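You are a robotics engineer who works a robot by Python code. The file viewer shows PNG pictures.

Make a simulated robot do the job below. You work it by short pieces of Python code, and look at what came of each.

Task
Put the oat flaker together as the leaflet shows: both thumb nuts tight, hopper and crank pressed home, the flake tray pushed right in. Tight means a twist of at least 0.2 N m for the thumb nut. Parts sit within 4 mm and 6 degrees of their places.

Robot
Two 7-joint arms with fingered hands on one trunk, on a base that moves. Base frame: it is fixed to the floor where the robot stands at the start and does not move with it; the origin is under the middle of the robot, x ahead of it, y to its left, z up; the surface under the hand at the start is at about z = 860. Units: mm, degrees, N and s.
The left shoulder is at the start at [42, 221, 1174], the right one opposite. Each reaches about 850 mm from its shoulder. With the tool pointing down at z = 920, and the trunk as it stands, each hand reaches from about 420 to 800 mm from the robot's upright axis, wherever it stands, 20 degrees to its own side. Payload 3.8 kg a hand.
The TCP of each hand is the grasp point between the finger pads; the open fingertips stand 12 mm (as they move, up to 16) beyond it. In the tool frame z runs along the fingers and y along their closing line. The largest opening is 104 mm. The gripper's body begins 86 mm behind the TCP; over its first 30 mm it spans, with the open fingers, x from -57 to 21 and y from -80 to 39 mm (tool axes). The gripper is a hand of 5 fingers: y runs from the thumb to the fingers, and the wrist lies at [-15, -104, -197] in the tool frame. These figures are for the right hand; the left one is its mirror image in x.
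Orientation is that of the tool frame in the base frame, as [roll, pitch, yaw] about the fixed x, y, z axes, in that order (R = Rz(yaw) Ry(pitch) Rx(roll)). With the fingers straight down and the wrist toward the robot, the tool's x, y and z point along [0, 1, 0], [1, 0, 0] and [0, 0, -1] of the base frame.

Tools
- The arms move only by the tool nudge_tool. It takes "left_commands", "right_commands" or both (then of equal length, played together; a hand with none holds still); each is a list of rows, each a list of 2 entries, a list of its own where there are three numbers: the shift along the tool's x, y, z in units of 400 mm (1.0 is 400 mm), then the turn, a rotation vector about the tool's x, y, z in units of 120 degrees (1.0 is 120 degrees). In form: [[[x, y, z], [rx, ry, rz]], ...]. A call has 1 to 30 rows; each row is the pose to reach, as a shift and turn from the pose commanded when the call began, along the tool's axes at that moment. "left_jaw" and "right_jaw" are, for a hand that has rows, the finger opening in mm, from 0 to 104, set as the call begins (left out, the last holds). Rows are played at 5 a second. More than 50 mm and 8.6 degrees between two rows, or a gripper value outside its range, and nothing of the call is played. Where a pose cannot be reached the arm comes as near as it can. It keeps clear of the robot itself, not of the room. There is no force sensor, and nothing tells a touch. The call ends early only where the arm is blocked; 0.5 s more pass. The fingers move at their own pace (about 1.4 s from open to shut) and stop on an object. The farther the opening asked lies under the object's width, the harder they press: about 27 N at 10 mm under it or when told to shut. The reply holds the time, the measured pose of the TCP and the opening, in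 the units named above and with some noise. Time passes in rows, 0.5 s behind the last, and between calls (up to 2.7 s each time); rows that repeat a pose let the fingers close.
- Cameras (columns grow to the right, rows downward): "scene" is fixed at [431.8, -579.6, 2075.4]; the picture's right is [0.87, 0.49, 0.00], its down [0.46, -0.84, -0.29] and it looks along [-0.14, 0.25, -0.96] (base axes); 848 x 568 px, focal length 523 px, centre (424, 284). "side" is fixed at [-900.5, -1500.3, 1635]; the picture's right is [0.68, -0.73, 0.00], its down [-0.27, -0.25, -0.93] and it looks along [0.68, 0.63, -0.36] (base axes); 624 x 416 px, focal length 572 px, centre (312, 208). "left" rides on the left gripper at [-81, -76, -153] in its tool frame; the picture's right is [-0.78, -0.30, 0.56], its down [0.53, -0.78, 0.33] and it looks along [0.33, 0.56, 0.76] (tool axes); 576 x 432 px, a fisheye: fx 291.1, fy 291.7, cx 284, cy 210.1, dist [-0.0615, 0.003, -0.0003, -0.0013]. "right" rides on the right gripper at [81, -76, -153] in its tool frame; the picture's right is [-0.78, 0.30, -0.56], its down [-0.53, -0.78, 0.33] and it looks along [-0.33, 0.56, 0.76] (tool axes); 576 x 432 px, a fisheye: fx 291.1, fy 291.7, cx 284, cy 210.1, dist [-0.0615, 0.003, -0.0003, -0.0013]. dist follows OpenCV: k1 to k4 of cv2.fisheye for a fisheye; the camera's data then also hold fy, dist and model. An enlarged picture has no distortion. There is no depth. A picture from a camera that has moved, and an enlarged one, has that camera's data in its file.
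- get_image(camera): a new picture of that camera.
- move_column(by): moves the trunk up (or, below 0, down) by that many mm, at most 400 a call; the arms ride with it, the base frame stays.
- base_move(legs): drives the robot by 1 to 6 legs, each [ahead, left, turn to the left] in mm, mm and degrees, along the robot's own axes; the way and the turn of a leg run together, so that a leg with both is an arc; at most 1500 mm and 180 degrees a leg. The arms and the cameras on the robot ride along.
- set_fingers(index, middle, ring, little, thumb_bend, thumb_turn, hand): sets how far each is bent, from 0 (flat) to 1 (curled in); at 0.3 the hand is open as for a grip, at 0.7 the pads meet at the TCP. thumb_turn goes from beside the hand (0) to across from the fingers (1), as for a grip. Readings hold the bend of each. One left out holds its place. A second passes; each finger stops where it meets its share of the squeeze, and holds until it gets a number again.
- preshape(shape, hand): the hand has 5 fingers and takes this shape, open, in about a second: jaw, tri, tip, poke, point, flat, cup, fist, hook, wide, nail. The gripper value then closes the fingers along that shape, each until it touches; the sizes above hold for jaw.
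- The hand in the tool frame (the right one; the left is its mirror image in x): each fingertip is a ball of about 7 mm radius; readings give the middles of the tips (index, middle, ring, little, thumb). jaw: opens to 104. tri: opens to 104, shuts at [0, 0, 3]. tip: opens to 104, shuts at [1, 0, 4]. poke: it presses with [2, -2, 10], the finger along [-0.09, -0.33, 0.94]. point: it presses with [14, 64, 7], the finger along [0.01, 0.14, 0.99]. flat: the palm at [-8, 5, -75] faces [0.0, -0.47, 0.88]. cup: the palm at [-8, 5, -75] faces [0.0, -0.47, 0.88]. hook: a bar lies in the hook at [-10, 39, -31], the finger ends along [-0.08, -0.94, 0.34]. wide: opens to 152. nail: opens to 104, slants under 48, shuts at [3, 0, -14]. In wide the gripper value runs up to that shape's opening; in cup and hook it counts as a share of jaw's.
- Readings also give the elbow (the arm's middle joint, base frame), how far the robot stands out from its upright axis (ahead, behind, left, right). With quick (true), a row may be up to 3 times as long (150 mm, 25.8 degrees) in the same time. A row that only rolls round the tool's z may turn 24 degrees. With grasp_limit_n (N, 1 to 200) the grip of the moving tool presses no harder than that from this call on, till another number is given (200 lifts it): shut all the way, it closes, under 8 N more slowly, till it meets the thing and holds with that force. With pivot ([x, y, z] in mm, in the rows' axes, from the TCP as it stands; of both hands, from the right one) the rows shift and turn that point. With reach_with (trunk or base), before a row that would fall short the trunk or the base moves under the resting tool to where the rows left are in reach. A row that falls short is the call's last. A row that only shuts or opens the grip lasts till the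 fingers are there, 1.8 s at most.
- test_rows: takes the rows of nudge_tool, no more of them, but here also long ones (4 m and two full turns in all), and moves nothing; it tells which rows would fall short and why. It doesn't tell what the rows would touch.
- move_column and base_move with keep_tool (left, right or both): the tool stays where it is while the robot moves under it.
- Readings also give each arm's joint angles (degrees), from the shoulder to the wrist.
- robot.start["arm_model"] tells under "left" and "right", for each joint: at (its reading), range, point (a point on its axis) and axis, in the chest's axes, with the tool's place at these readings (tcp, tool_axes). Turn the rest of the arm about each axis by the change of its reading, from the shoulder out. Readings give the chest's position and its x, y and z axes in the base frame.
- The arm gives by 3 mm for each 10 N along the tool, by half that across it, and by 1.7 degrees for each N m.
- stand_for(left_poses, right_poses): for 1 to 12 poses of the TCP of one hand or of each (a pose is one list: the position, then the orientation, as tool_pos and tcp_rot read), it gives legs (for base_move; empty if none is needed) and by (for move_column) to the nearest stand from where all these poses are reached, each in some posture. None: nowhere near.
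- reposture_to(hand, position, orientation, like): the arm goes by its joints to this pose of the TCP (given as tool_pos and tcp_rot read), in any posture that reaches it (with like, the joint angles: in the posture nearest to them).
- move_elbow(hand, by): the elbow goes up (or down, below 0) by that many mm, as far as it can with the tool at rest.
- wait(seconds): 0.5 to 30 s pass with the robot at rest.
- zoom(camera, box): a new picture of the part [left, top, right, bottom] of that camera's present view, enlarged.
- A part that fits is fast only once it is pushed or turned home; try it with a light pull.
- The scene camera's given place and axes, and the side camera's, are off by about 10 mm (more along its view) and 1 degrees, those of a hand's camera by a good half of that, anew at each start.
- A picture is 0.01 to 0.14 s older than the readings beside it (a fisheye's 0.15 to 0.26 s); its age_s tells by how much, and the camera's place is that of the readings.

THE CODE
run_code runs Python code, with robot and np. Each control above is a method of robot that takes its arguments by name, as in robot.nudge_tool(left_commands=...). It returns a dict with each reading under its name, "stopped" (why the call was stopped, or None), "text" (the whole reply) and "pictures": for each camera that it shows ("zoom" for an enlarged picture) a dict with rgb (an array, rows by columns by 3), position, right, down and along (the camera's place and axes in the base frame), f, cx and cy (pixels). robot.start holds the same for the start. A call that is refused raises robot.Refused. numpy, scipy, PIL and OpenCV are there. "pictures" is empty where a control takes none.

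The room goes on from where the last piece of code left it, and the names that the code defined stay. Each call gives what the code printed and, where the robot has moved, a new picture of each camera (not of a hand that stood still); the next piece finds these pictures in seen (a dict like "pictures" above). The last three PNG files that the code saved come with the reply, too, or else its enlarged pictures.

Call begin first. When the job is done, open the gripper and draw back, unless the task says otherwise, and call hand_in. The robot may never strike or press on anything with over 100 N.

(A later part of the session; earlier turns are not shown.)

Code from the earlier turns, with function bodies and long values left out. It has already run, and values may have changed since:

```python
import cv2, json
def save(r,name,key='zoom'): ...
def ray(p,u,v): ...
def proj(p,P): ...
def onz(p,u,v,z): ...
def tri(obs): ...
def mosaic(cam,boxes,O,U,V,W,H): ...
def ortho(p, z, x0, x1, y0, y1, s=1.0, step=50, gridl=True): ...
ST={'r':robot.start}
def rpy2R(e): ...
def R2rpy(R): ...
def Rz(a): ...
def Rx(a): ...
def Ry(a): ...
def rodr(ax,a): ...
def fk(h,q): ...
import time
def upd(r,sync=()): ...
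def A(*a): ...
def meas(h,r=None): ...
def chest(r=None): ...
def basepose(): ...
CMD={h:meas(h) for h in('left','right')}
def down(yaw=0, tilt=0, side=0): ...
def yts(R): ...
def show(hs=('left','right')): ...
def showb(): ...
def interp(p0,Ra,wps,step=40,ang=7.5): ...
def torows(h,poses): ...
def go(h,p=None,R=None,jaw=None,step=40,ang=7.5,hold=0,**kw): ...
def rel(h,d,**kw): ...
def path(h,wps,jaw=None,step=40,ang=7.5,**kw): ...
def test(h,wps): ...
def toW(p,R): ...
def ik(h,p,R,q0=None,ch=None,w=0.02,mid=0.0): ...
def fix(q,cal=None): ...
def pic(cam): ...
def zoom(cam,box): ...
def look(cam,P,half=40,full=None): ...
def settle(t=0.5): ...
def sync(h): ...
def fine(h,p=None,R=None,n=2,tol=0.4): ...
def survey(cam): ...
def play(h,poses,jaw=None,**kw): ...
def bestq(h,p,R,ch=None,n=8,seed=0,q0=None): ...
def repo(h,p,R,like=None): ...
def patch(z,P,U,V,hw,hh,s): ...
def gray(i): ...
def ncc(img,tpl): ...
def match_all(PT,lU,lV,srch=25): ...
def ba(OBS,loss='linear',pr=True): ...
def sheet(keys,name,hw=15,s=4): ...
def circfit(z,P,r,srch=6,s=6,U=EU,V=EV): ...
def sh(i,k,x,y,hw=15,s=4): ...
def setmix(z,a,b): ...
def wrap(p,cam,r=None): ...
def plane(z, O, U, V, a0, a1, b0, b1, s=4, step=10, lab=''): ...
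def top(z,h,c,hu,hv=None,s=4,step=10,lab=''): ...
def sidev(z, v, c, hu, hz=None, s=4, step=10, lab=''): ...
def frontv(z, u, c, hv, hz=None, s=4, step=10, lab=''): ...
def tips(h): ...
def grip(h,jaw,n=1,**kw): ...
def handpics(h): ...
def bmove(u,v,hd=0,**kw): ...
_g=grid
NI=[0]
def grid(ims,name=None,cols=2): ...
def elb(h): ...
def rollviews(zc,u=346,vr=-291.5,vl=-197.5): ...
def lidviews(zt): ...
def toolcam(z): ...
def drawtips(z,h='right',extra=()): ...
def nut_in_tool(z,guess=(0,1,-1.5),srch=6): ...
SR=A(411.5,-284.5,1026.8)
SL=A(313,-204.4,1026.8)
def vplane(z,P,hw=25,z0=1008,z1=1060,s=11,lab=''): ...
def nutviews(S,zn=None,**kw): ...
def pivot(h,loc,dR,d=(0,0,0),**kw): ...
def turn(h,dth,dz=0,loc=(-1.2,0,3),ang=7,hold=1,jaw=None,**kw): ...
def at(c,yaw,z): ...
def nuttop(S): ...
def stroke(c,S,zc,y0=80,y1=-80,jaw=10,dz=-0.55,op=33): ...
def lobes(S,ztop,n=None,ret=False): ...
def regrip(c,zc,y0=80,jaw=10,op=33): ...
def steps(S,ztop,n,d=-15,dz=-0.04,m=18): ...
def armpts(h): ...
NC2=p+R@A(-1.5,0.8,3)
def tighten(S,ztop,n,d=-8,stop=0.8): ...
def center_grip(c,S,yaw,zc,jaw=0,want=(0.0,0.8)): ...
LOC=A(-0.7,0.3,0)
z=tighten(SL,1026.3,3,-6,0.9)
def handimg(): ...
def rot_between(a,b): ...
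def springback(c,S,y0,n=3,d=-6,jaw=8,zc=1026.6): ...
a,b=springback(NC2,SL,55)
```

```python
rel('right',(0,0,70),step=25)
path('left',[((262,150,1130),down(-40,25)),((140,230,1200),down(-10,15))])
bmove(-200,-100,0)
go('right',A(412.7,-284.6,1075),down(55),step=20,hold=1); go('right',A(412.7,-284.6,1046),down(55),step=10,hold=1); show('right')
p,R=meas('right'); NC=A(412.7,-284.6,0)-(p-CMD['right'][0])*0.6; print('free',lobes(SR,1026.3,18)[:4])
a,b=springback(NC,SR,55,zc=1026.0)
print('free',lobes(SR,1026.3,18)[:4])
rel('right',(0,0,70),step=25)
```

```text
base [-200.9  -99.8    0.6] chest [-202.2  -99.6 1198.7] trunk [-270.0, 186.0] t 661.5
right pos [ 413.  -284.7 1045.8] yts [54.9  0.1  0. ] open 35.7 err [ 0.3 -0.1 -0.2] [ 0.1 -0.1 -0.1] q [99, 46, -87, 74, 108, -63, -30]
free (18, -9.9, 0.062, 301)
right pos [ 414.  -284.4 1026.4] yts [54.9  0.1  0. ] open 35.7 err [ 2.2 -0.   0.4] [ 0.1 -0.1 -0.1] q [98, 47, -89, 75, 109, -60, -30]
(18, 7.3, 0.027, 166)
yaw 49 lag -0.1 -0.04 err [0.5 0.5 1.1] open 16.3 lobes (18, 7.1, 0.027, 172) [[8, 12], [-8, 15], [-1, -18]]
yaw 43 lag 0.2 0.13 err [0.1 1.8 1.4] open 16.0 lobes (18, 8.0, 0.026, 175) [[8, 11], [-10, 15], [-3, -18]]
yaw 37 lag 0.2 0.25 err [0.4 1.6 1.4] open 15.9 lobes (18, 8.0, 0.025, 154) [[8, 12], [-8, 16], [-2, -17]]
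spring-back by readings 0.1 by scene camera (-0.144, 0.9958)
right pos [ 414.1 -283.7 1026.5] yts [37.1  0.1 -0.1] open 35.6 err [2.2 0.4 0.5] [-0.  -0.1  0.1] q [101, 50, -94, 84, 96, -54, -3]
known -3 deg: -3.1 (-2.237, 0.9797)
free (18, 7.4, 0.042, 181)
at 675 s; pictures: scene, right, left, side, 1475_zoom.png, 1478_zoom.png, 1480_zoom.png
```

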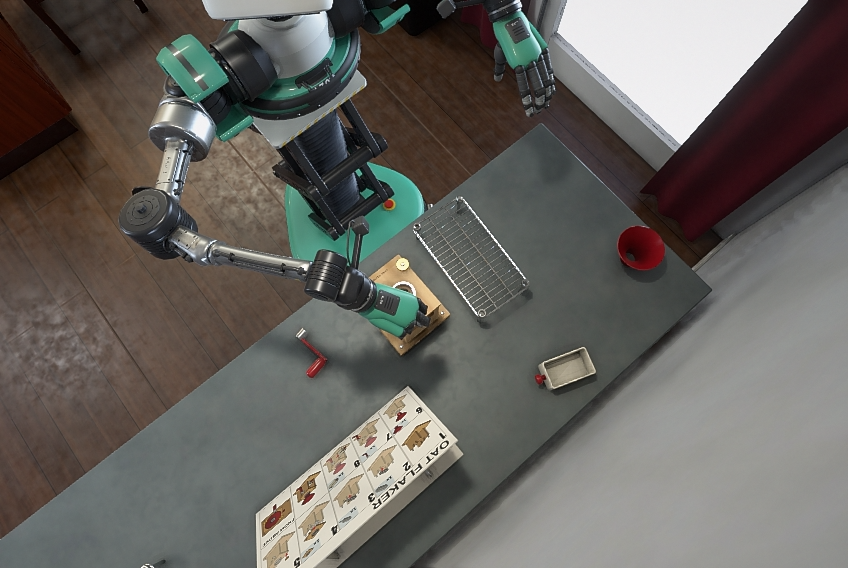

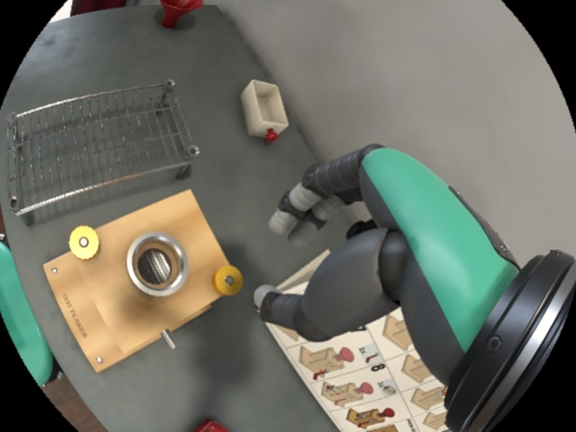

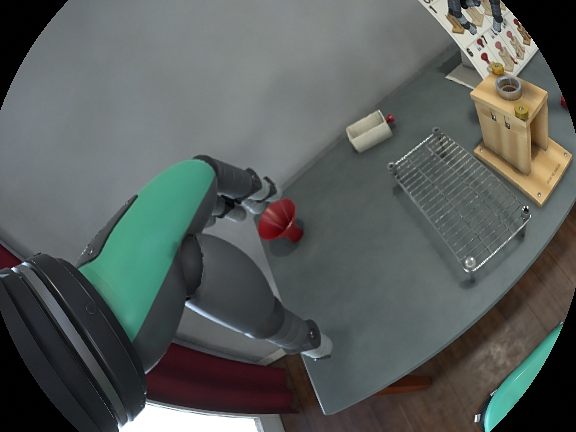

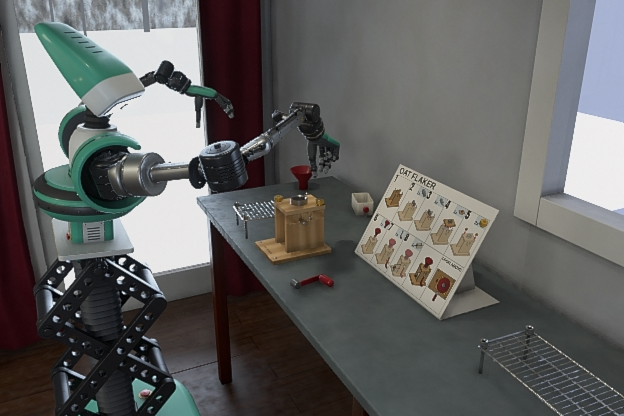

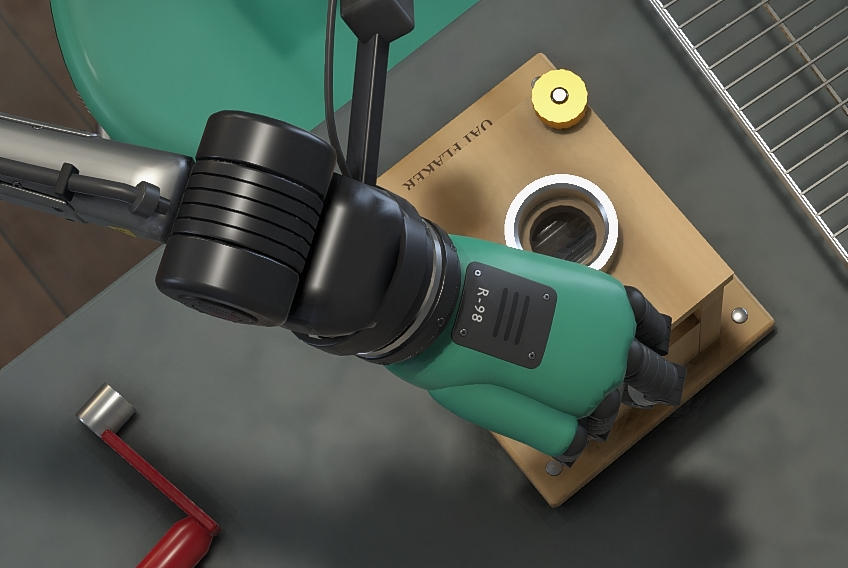

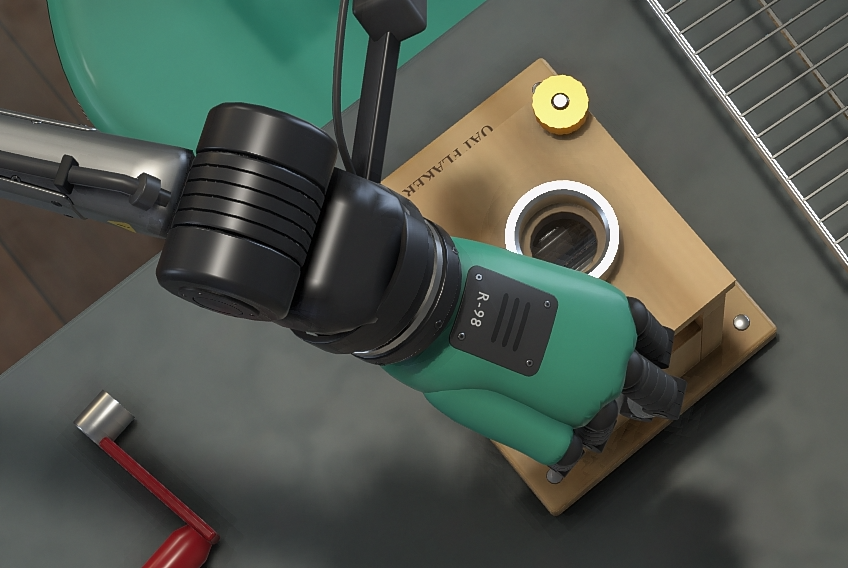

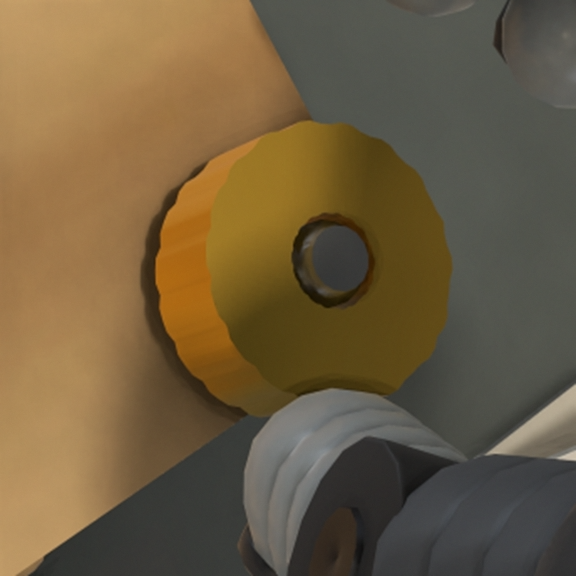

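```python
NC=NC+A(-1.2,-0.8,0)
go('right',*at(NC,55,1046),jaw=34,step=20,hold=1); go('right',*at(NC,55,1025.0),step=6,hold=1); show('right')
z=look('right',SR,30); print(circfit(toolcam(z),A(0,1,-1),12.8,6,U=A(1,0,0),V=A(0,1,0)))
grip('right',8,3); print(lobes(SR,1026.3,18)[:4])
tighten(SR,1026.3,7,-6,0.52); a=handimg(); ya=yts(meas('right')[1])[0]
grip('right',33,3); b=handimg(); print('spring-back',round(ya-yts(meas('right')[1])[0],2),rot_between(a,b))
rel('right',(0,0,20),step=7,hold=1); print('free',lobes(SR,1026.3,18)[:4])
rel('right',(0,0,70),step=25)
Hc=A(605,255,860); zs=look('scene',(605,255,920),90); zd=look('side',(605,255,910),80); zl=look('left',(605,255,910),90)
grid([zs,zd,zl],cols=3)
```

```text
right pos [ 412.  -285.4 1023.6] yts [55.  -0.  -0.1] open 35.6 err [ 1.4 -0.2 -1.4] [-0.1 -0.1 -0. ] q [97, 47, -88, 75, 108, -61, -30]
(array([ 0.67,  0.33, -1.  ]), np.float64(9.183077476920046))
(18, 8.6, 0.053, 286)
yaw 49 lag -0.1 -0.21 err [ 0.9 -0.3  0.3] open 17.1 lobes (18, 8.9, 0.046, 269) [[10, 14], [-9, 16], [-1, -16]]
yaw 43 lag 0.1 0.12 err [-0.3  0.7  1.6] open 16.2 lobes (18, 9.0, 0.037, 174) [[10, 14], [-10, 16], [-2, -17]]
yaw 37 lag 0.4 0.36 err [-0.3  0.8  1.4] open 16.5 lobes (18, 6.7, 0.054, 261) [[10, 14], [-8, 17], [-2, -17]]
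yaw 31 lag 0.7 0.61 err [-1.4  2.3  0.4] open 16.0 lobes (18, 8.0, 0.056, 261) [[10, 12], [-7, 17], [-3, -16]]
spring-back 0.6 (-0.26, 0.9878)
free (18, 8.9, 0.051, 337)
at 687 s; pictures: scene, side
```

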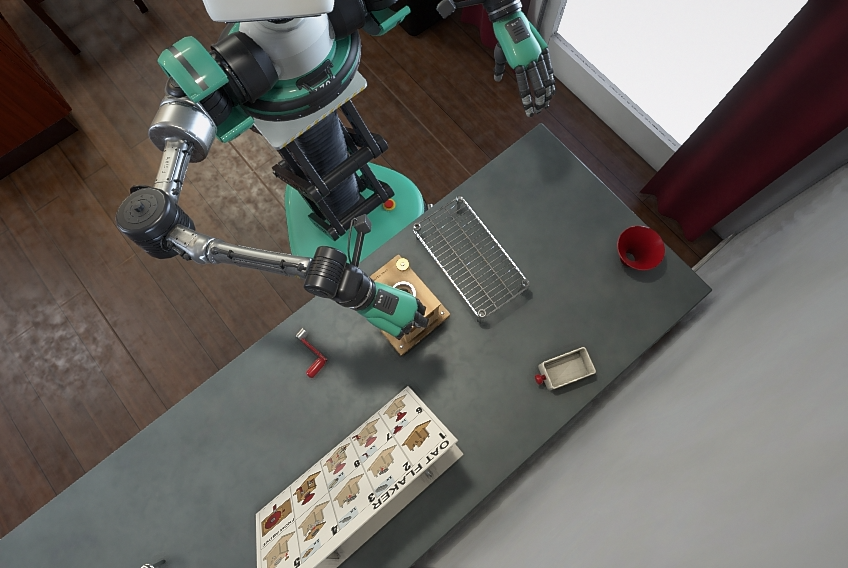

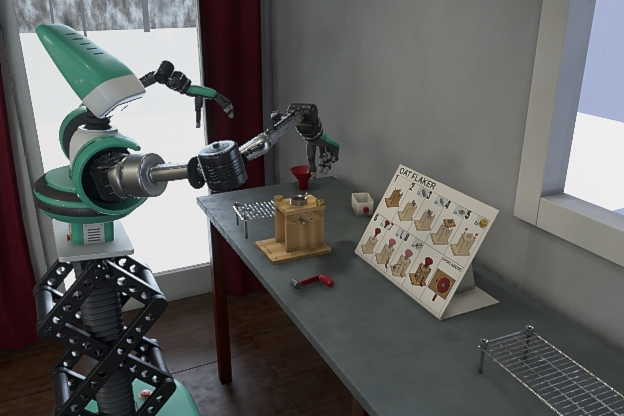

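```python
def grid(ims,name=None,cols=2):
    NI[0]+=1; _g([i for i in ims if i is not None],'p%03d.png'%NI[0],cols); time.sleep(0.3)
zs=look('scene',(605,255,920),90); zd=look('side',(605,255,910),80); zl=look('left',(605,255,910),90)
grid([zs,zd,zl],cols=3)
grid([top(zs,950,(605,255),70,70,4),vplane(zd,(605,255),70,850,980,4),vplane(zl,(605,255),70,850,980,4)],cols=3)
```

```text
Traceback (most recent call last):
  File "code82", line 6, in <module>
    grid([top(zs,950,(605,255),70,70,4),vplane(zd,(605,255),70,850,980,4),vplane(zl,(605,255),70,850,980,4)],cols=3)
                                        ~~~~~~^^^^^^^^^^^^^^^^^^^^^^^^^^^
  File "code49", line 3, in vplane
    d=np.array(P)-z['position']; d[2]=0; d/=np.linalg.norm(d); U=np.cross(d,A(0,0,1))
      ~~~~~~~~~~~^~~~~~~~~~~~~~
ValueError: operands could not be broadcast together with shapes (2,) (3,)
at 687 s; pictures: none, as the robot has not moved
```

```python
import os; print(sorted(f for f in os.listdir('.') if f.startswith('p'))[-4:], [x is None for x in (zs,zd,zl)])
grid([top(zs,950,(605,255),70,70,4),vplane(zd,A(605,255,900),70,850,980,4),vplane(zl,A(605,255,900),70,850,980,4)],cols=3)
```

```text
['p058.png', 'p059.png', 'pics', 'printed.txt'] [False, False, False]
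at 687 s; pictures: p060.png
```

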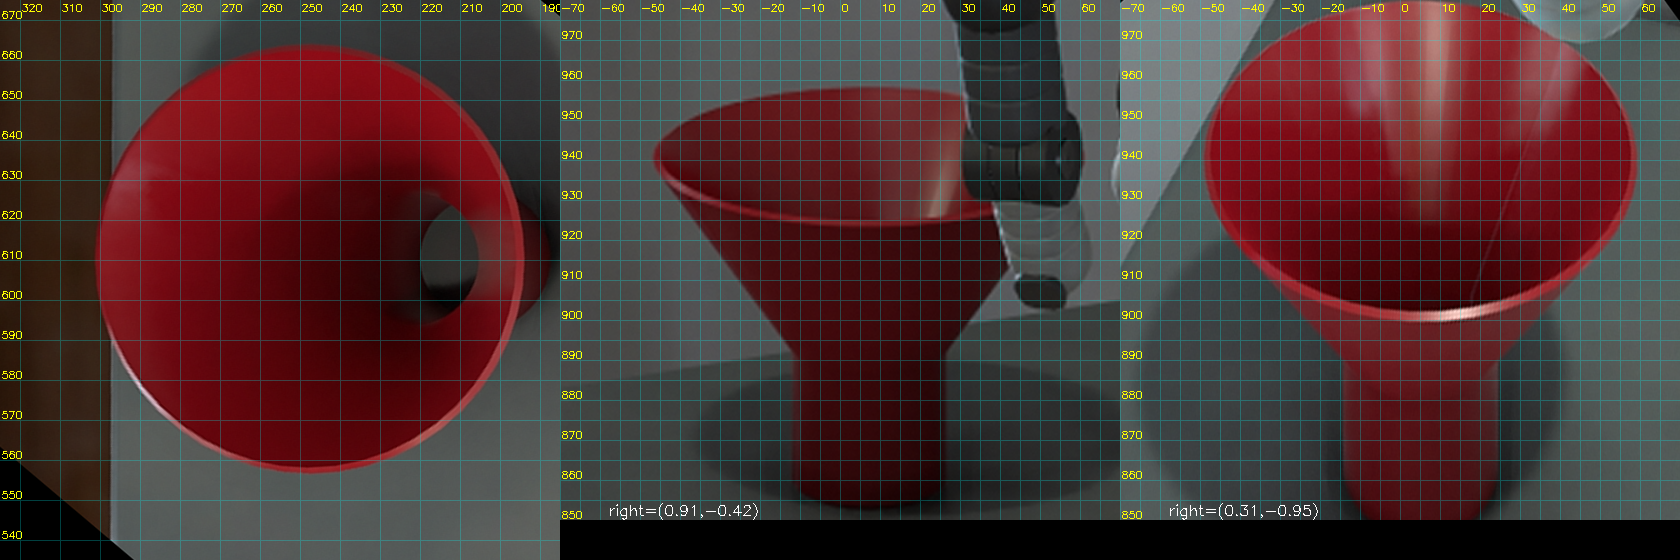

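```python
go('right',(380,-230,1130),down(10))
bmove(-60,20,25)
upd(robot.preshape(shape='wide',hand='right')); tips('right')
HP=A(610.5,252.2,942); Rg=down(35)
print(test('right',[(HP+A(0,0,100),Rg),(HP,Rg)]).split('\n')[0])
go('right',HP+A(0,0,100),Rg,jaw=108,hold=3); tips('right')
grip('right',130,2); tips('right')
go('right',HP+Rg@A(4,0,0)+A(0,0,40),Rg,step=20); settle(); show('right'); print(armpts('right'))
z=look('right',HP,90); zd=look('side',HP,110); zs=look('scene',HP,110)
grid([top(z,942,HP,70,70,4),zd,zs],cols=3)
```

```text
base [-59.9  19.8  24.9] chest [ -58.5   18.9 1194.8] trunk [-267.0, 189.0] t 692.2
right wide open 146.8 bend [0.16, 0.18, 0.2, 0.12, 0.0, 1.0] tips [[6.3, 79.6, -12.6], [-11.2, 78.6, -9.6], [-28.1, 73.7, -12.1], [-48.1, 69.8, -28.7], [-0.8, -82.2, -12.5]]
every row is in reach
right wide open 108.8 bend [0.3, 0.29, 0.29, 0.28, 0.37, 0.97] tips [[6.0, 60.7, 1.3], [-11.2, 61.4, 2.8], [-26.4, 61.4, -0.2], [-43.8, 58.7, -20.6], [0.4, -62.0, 0.1]]
right wide open 130.4 bend [0.23, 0.23, 0.22, 0.14, 0.0, 1.0] tips [[6.6, 72.3, -5.0], [-11.1, 72.2, -4.1], [-27.7, 72.7, -8.0], [-42.5, 70.1, -27.7], [0.6, -73.5, -6.2]]
right pos [608.8 256.4 982.9] yts [35.2 -0.1 -0.1] open 130.4 err [0.6 0.9 0.9] [-0.1  0.   0.2] q [98, 16, -98, 54, 76, -53, 34]
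[[352.0, -92.0, 1205.0], [427.0, -13.0, 1199.0], [530.0, 184.0, 1181.0]]
at 698 s; pictures: scene, right, left, side
```

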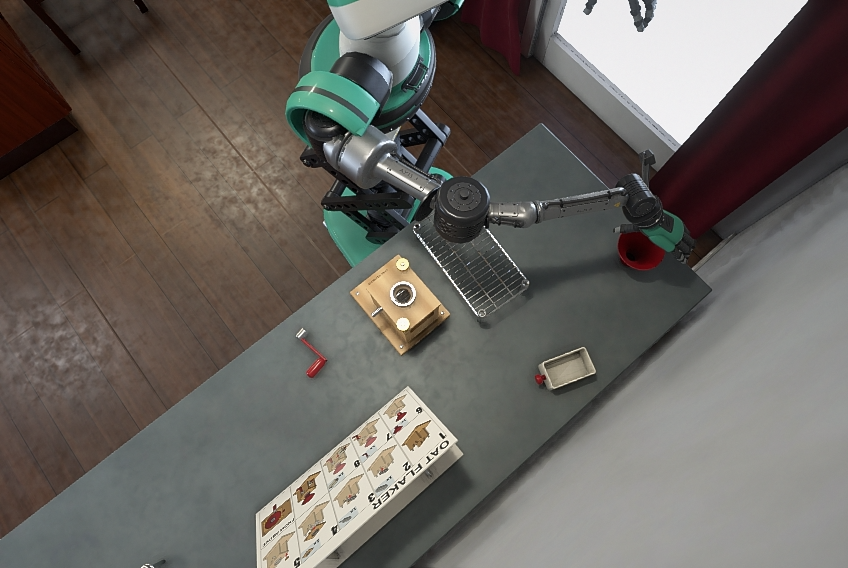

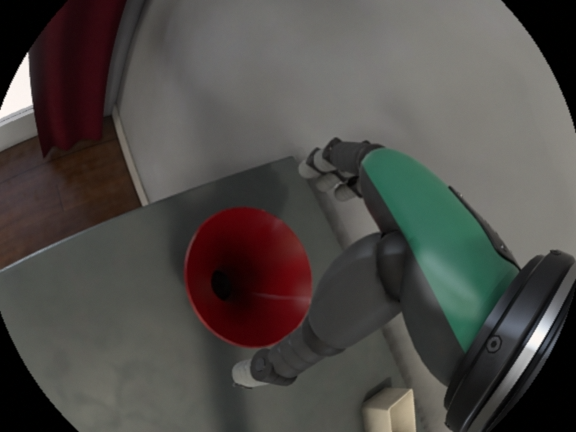

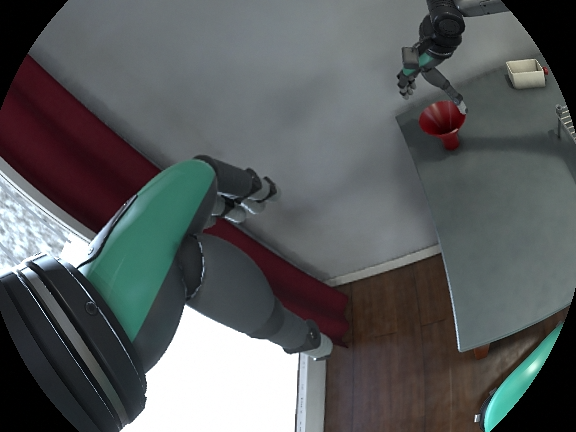

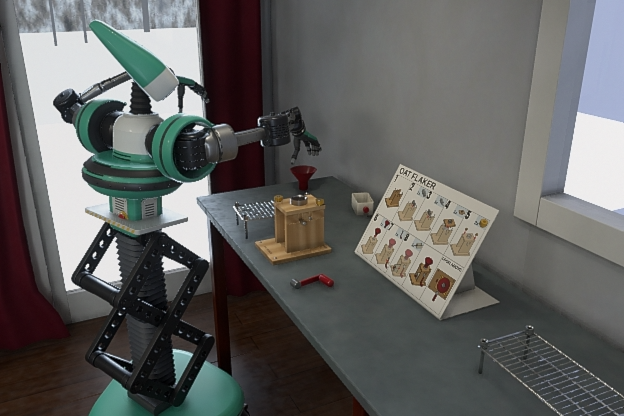

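```python
print(circfit(z,HP,53.7,6,s=3),circfit(zs,HP,53.7,6,s=3))
grid([top(z,942,HP,70,70,4),zd],cols=2)
```

```text
(array([609.83, 252.87, 942.  ]), np.float64(9.727984023127995)) (array([610.5 , 251.87, 942.  ]), np.float64(8.638101427812286))
at 698 s; pictures: p062.png
```

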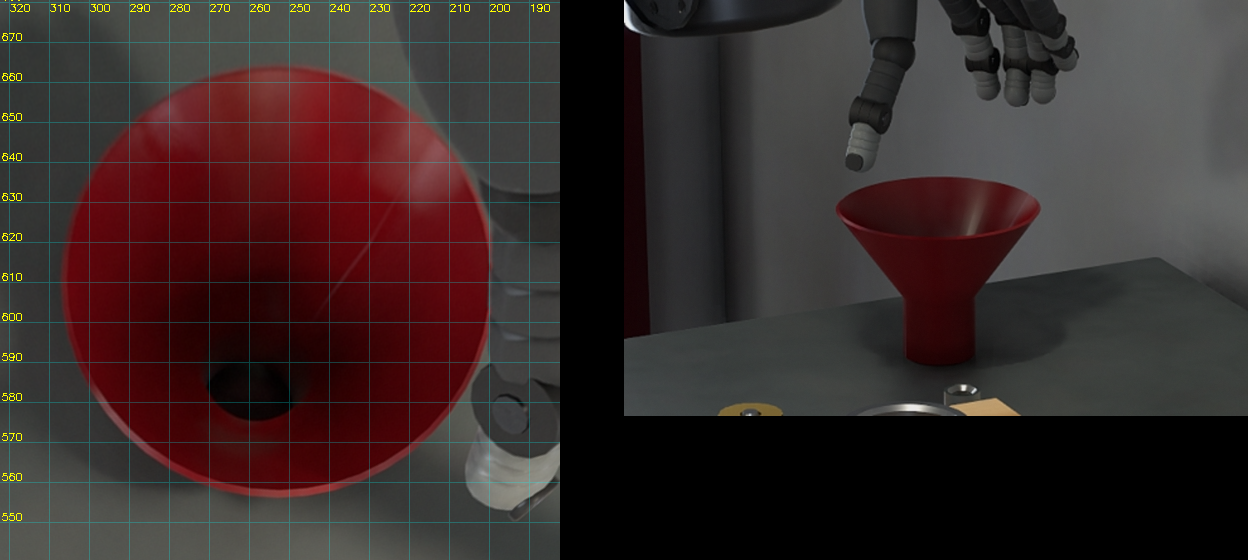

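```python
go('right',HP+Rg@A(3,0,0)+A(-0.5,-0.3,-5),Rg,step=8,hold=1); show('right')
grip('right',116,2); tips('right')
grip('right',92,3,grasp_limit_n=14); tips('right'); show('right')
zd0=look('side',HP-A(0,0,20),90)
rel('right',(0,0,30),step=5,hold=1); tips('right')
zd=look('side',HP,90); zl=look('left',HP,100)
grid([zd0,zd,zl],cols=3)
```

```text
right pos [608.7 255.9 936.6] yts [35.2 -0.1 -0.1] open 130.4 err [ 0.4  1.6 -0.4] [-0.1  0.   0.2] q [95, 16, -102, 53, 76, -49, 36]
right wide open 114.0 bend [0.27, 0.27, 0.26, 0.23, 0.16, 0.97] tips [[5.9, 64.1, -0.4], [-11.1, 64.6, 0.7], [-26.9, 65.1, -3.6], [-42.8, 62.6, -23.3], [-0.2, -65.5, -1.6]]
right wide open 98.1 bend [0.3, 0.32, 0.33, 0.35, 0.34, 0.97] tips [[5.5, 58.4, 2.0], [-10.8, 57.5, 3.8], [-28.2, 54.4, 0.7], [-42.1, 52.1, -17.9], [0.3, -57.8, 2.4]]
right pos [608.1 255.8 939. ] yts [35.2 -0.1 -0.1] open 98.1 err [-0.2  1.5  2. ] [-0.1  0.   0.2] q [95, 15, -101, 53, 76, -49, 36]
right wide open 91.9 bend [0.35, 0.35, 0.35, 0.35, 0.35, 0.98] tips [[6.4, 53.5, 5.0], [-11.1, 52.8, 3.6], [-28.4, 52.8, 0.0], [-41.7, 52.8, -16.2], [0.1, -55.1, 3.6]]
at 705 s; pictures: scene, right, side, p063.png
```

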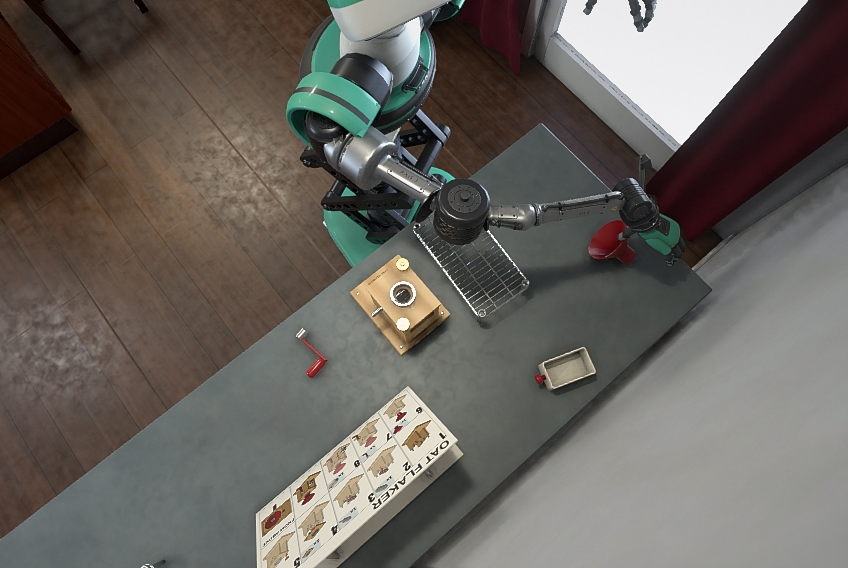

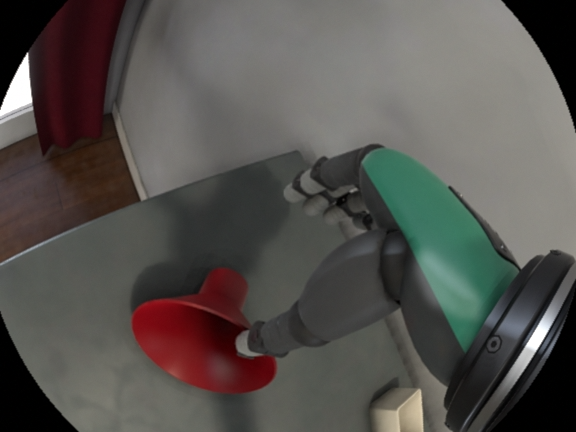

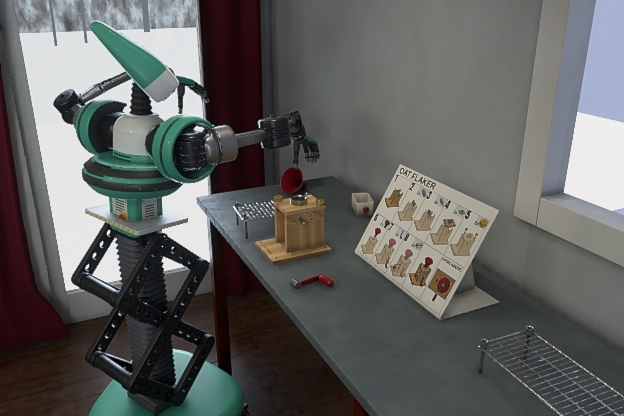

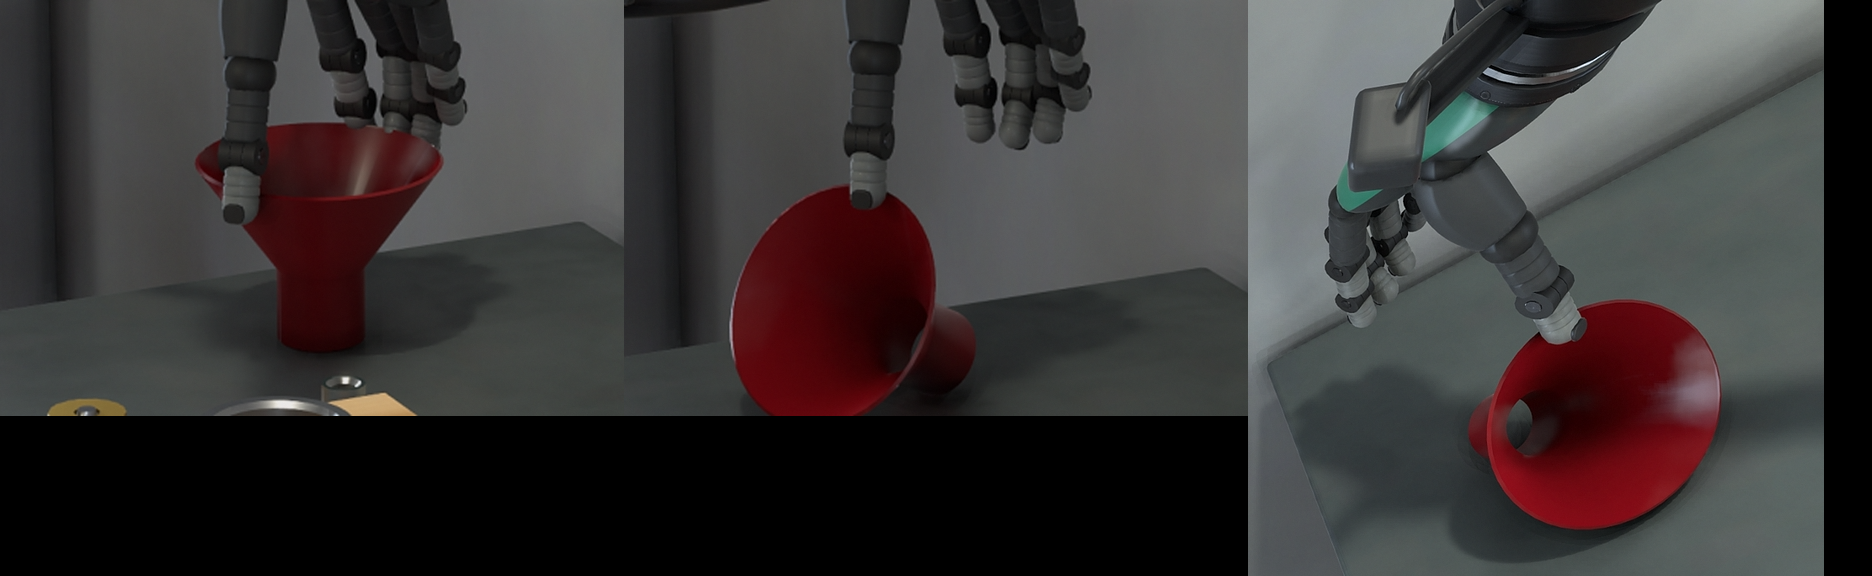

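```python
rel('right',(0,0,90),step=20,grasp_limit_n=200)
P=(575,240,900)
za=look('scene',P,110); settle(2.0); zs=look('scene',P,110)
print(np.abs(za['rgb'].astype(int)-zs['rgb']).mean())
zd=look('side',P,100); zl=look('left',P,100); zr=look('right',P,100)
grid([zs,zd,zl,zr],cols=2)
```

```text
7.425277787005049
at 709 s; pictures: scene, right, side, p064.png
```

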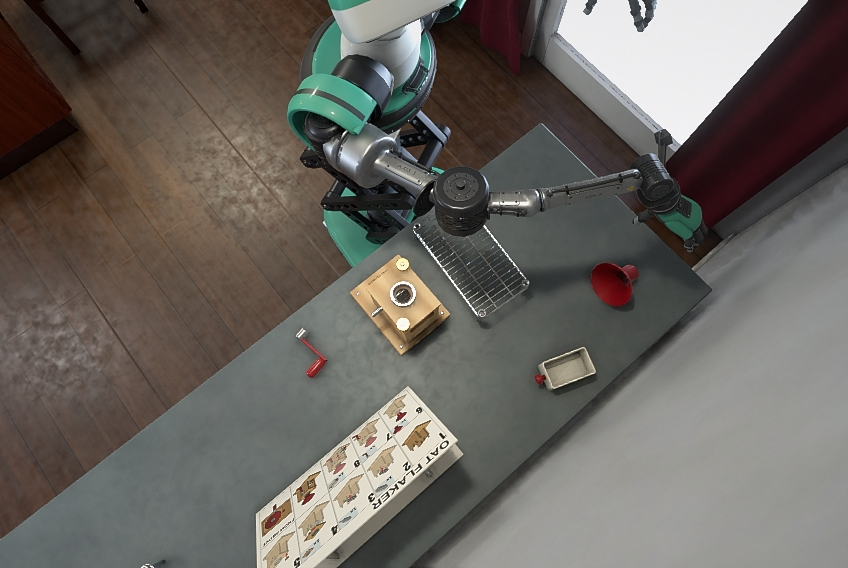

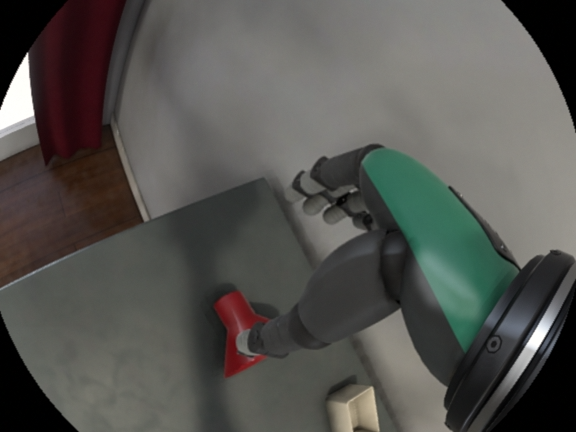

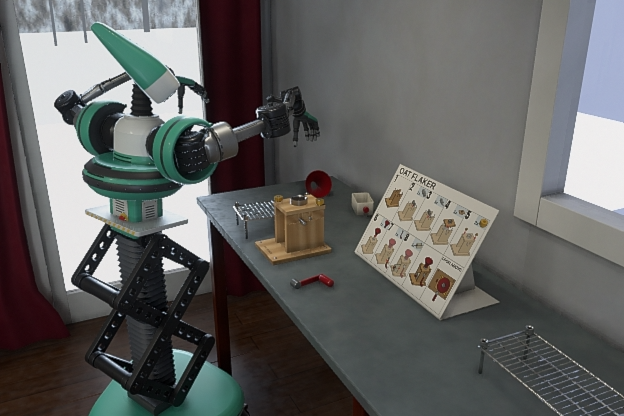

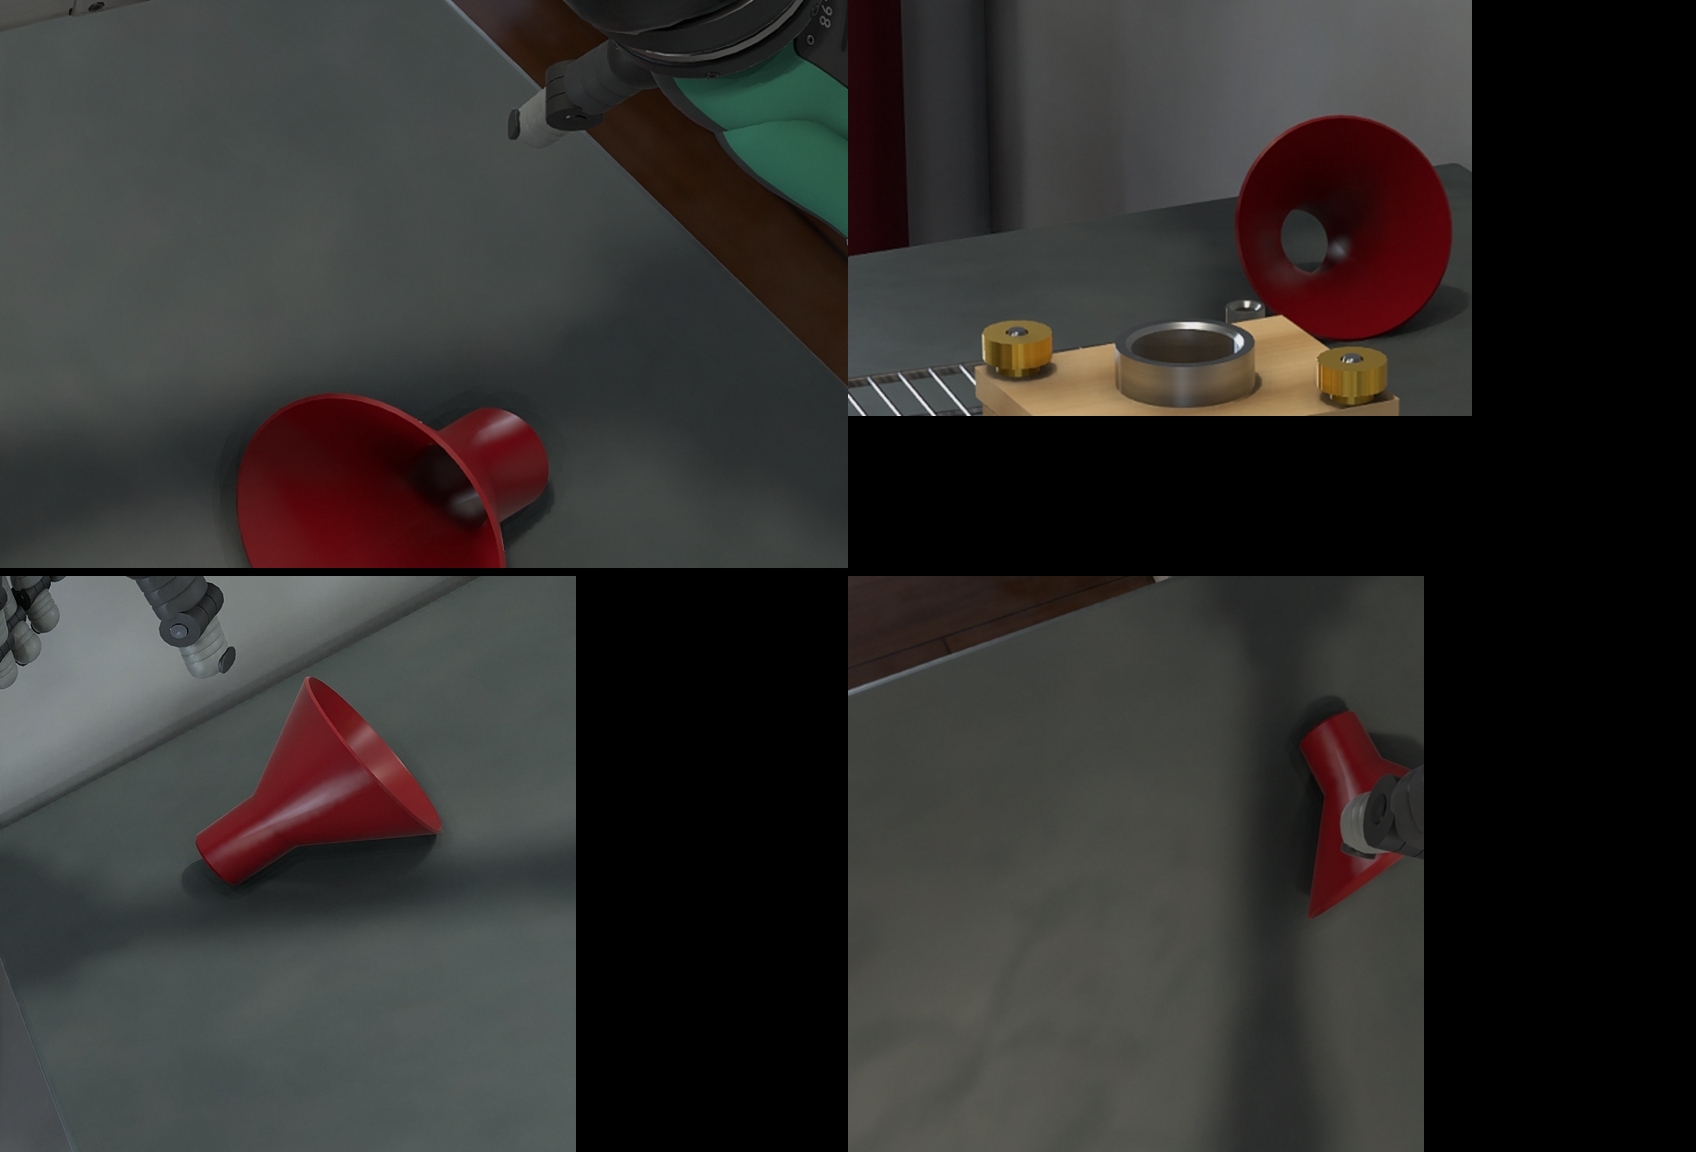

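```python
def hop_az():
    z=zoom('scene',[560,190,715,330]); im=z['rgb'].astype(int)
    m=(im[...,0]>55)&(im[...,0]>2.2*im[...,1])&(im[...,0]>2.0*im[...,2])
    ys,xs=np.nonzero(m[::4,::4]); P=np.array([onz(z,x*4,y*4,900) for x,y in zip(xs[::5],ys[::5])])
    P=P[(P[:,1]<350)&(P[:,1]>60)&(P[:,0]<800)]
    c=P.mean(0); return c,np.degrees(np.arctan2(c[1]-261,c[0]-616))%360,z
c1,a1,z1=hop_az(); t1=ST['r']['time_s']; settle(0.5); c2,a2,z2=hop_az(); print(t1,c1,a1,ST['r']['time_s'],c2,a2)
w=((a2-a1+180)%360-180)/0.5
if w>1.5 and 200<a2<335:
    Rb=down(25,25); B=A(616,261,0)+70*A(np.cos(np.radians(25)),np.sin(np.radians(25)),0)
    path('right',[(A(B[0]-20,B[1]+5,960),Rb),(A(B[0],B[1],882),Rb)],jaw=10,step=45,ang=8); show('right')
    for i in range(4):
        settle(1.0); c,a,z2=hop_az(); print(ST['r']['time_s'],c,a)
grid([z1,z2],cols=2)
```

```text
708.5 [630.48 159.71 900.  ] 278.13507242668777 709.0 [629.65 158.6  900.  ] 277.5939756645239
at 709 s; pictures: scene, side, p065.png
```

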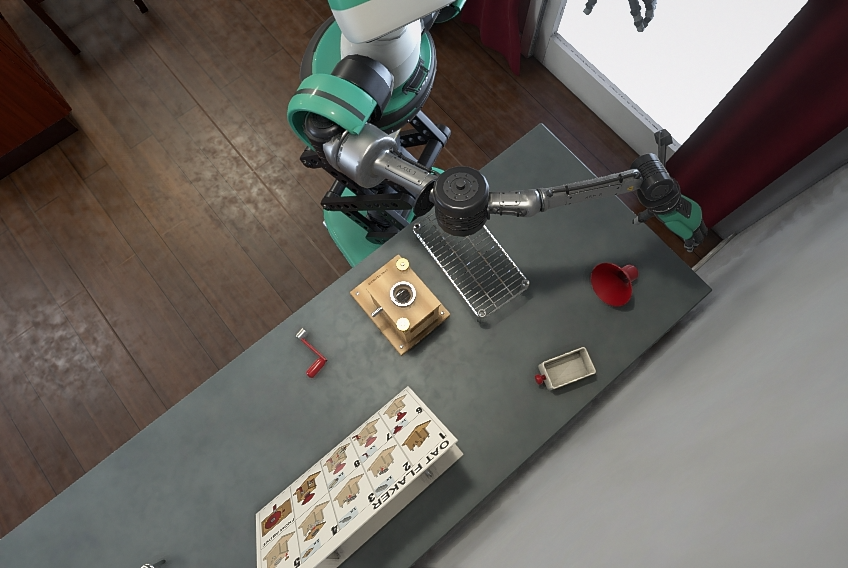

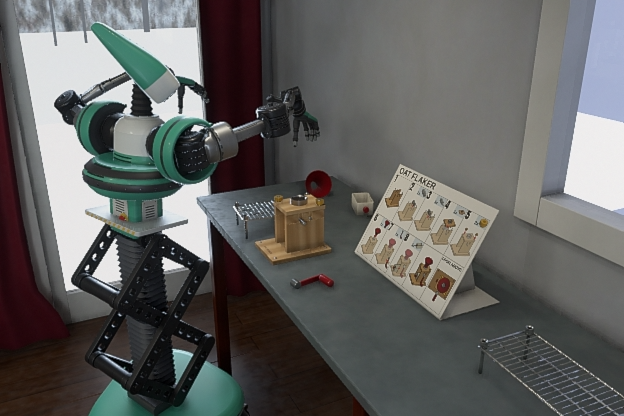

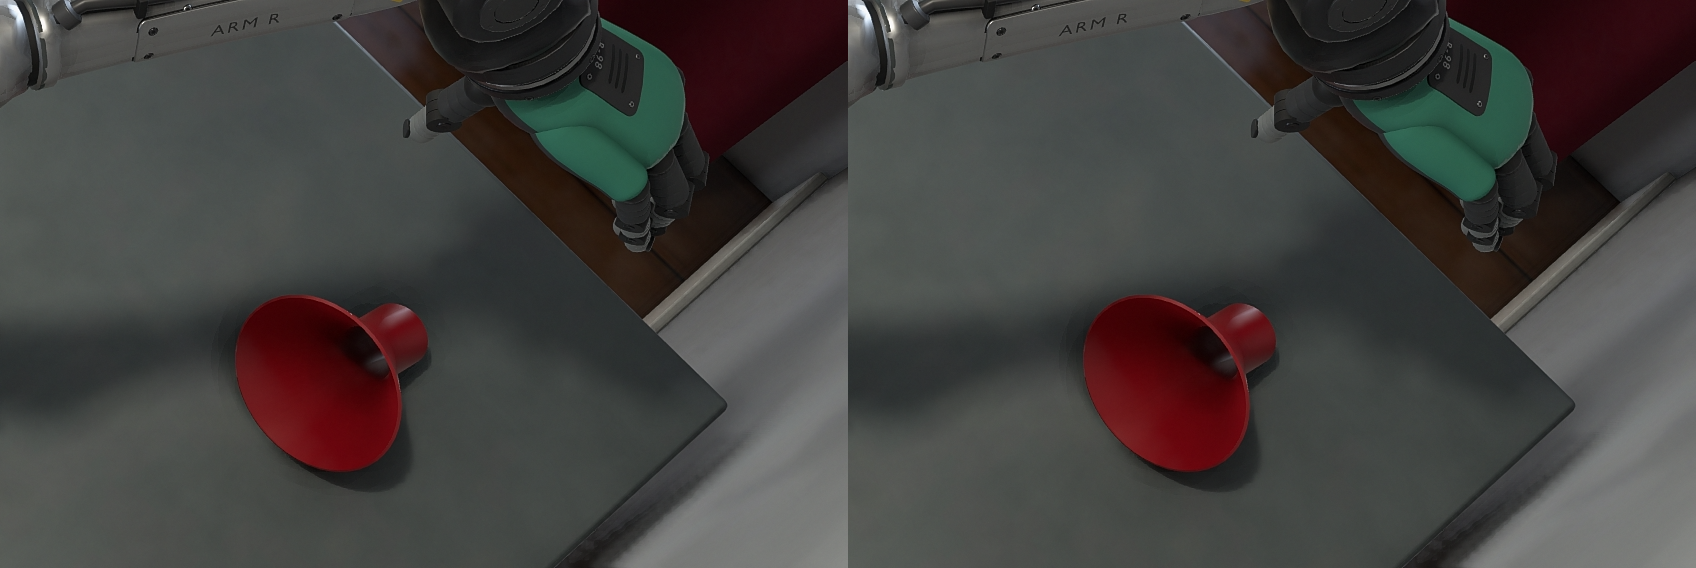

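```python
show('right'); show('left'); showb()
zs=look('scene',A(625,170,900),130)
zd=look('side',A(625,170,900),130)
zr=pic('right')
grid([zs['rgb'],zd['rgb']],cols=2)
```

```text
right pos [ 608.3  255.1 1057.3] yts [35.2 -0.1 -0.1] open 90.9 err [-0.   0.8  0.3] [-0.1  0.   0.2] q [106, 16, -97, 53, 82, -60, 31]
left pos [ 232.2  426.  1199.4] yts [14.6 14.8  0. ] open 103.9 err [-0.   0.1  0. ] [0. 0. 0.] q [115, 84, -74, 131, 83, -74, 40]
base [-59.9  19.8  24.9] chest [ -57.6   18.7 1193.6] trunk [-267.0, 189.0] t 709.0
at 709 s; pictures: p066.png
```

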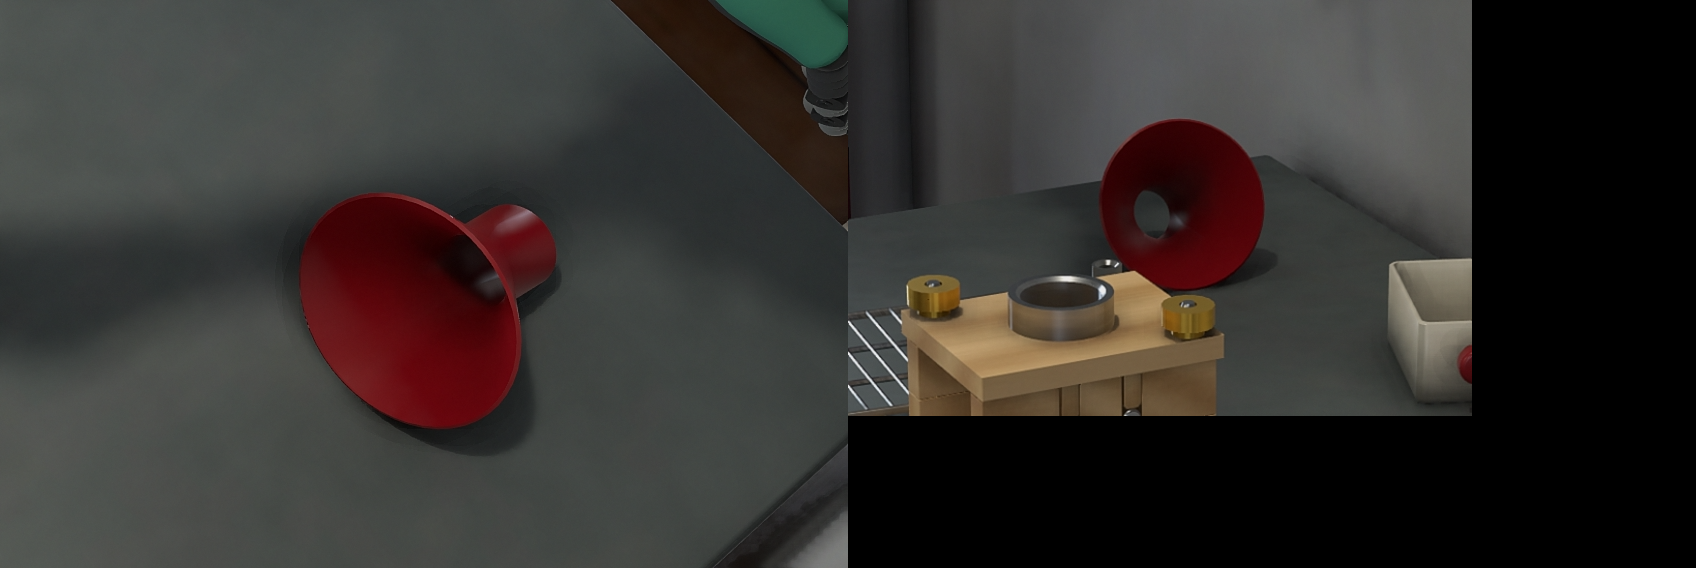

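```python
ps=pic('scene'); pd_=pic('side'); pr=pic('right')
grid([ps['rgb'],pd_['rgb'],pr['rgb']],cols=2)
print(zs.keys())
```

```text
dict_keys(['position', 'right', 'down', 'along', 'f', 'cx', 'cy', 'age_s', 'rgb', 'cam', 'p0', 'M0', 'tp', 'tR'])
at 709 s; pictures: p067.png
```

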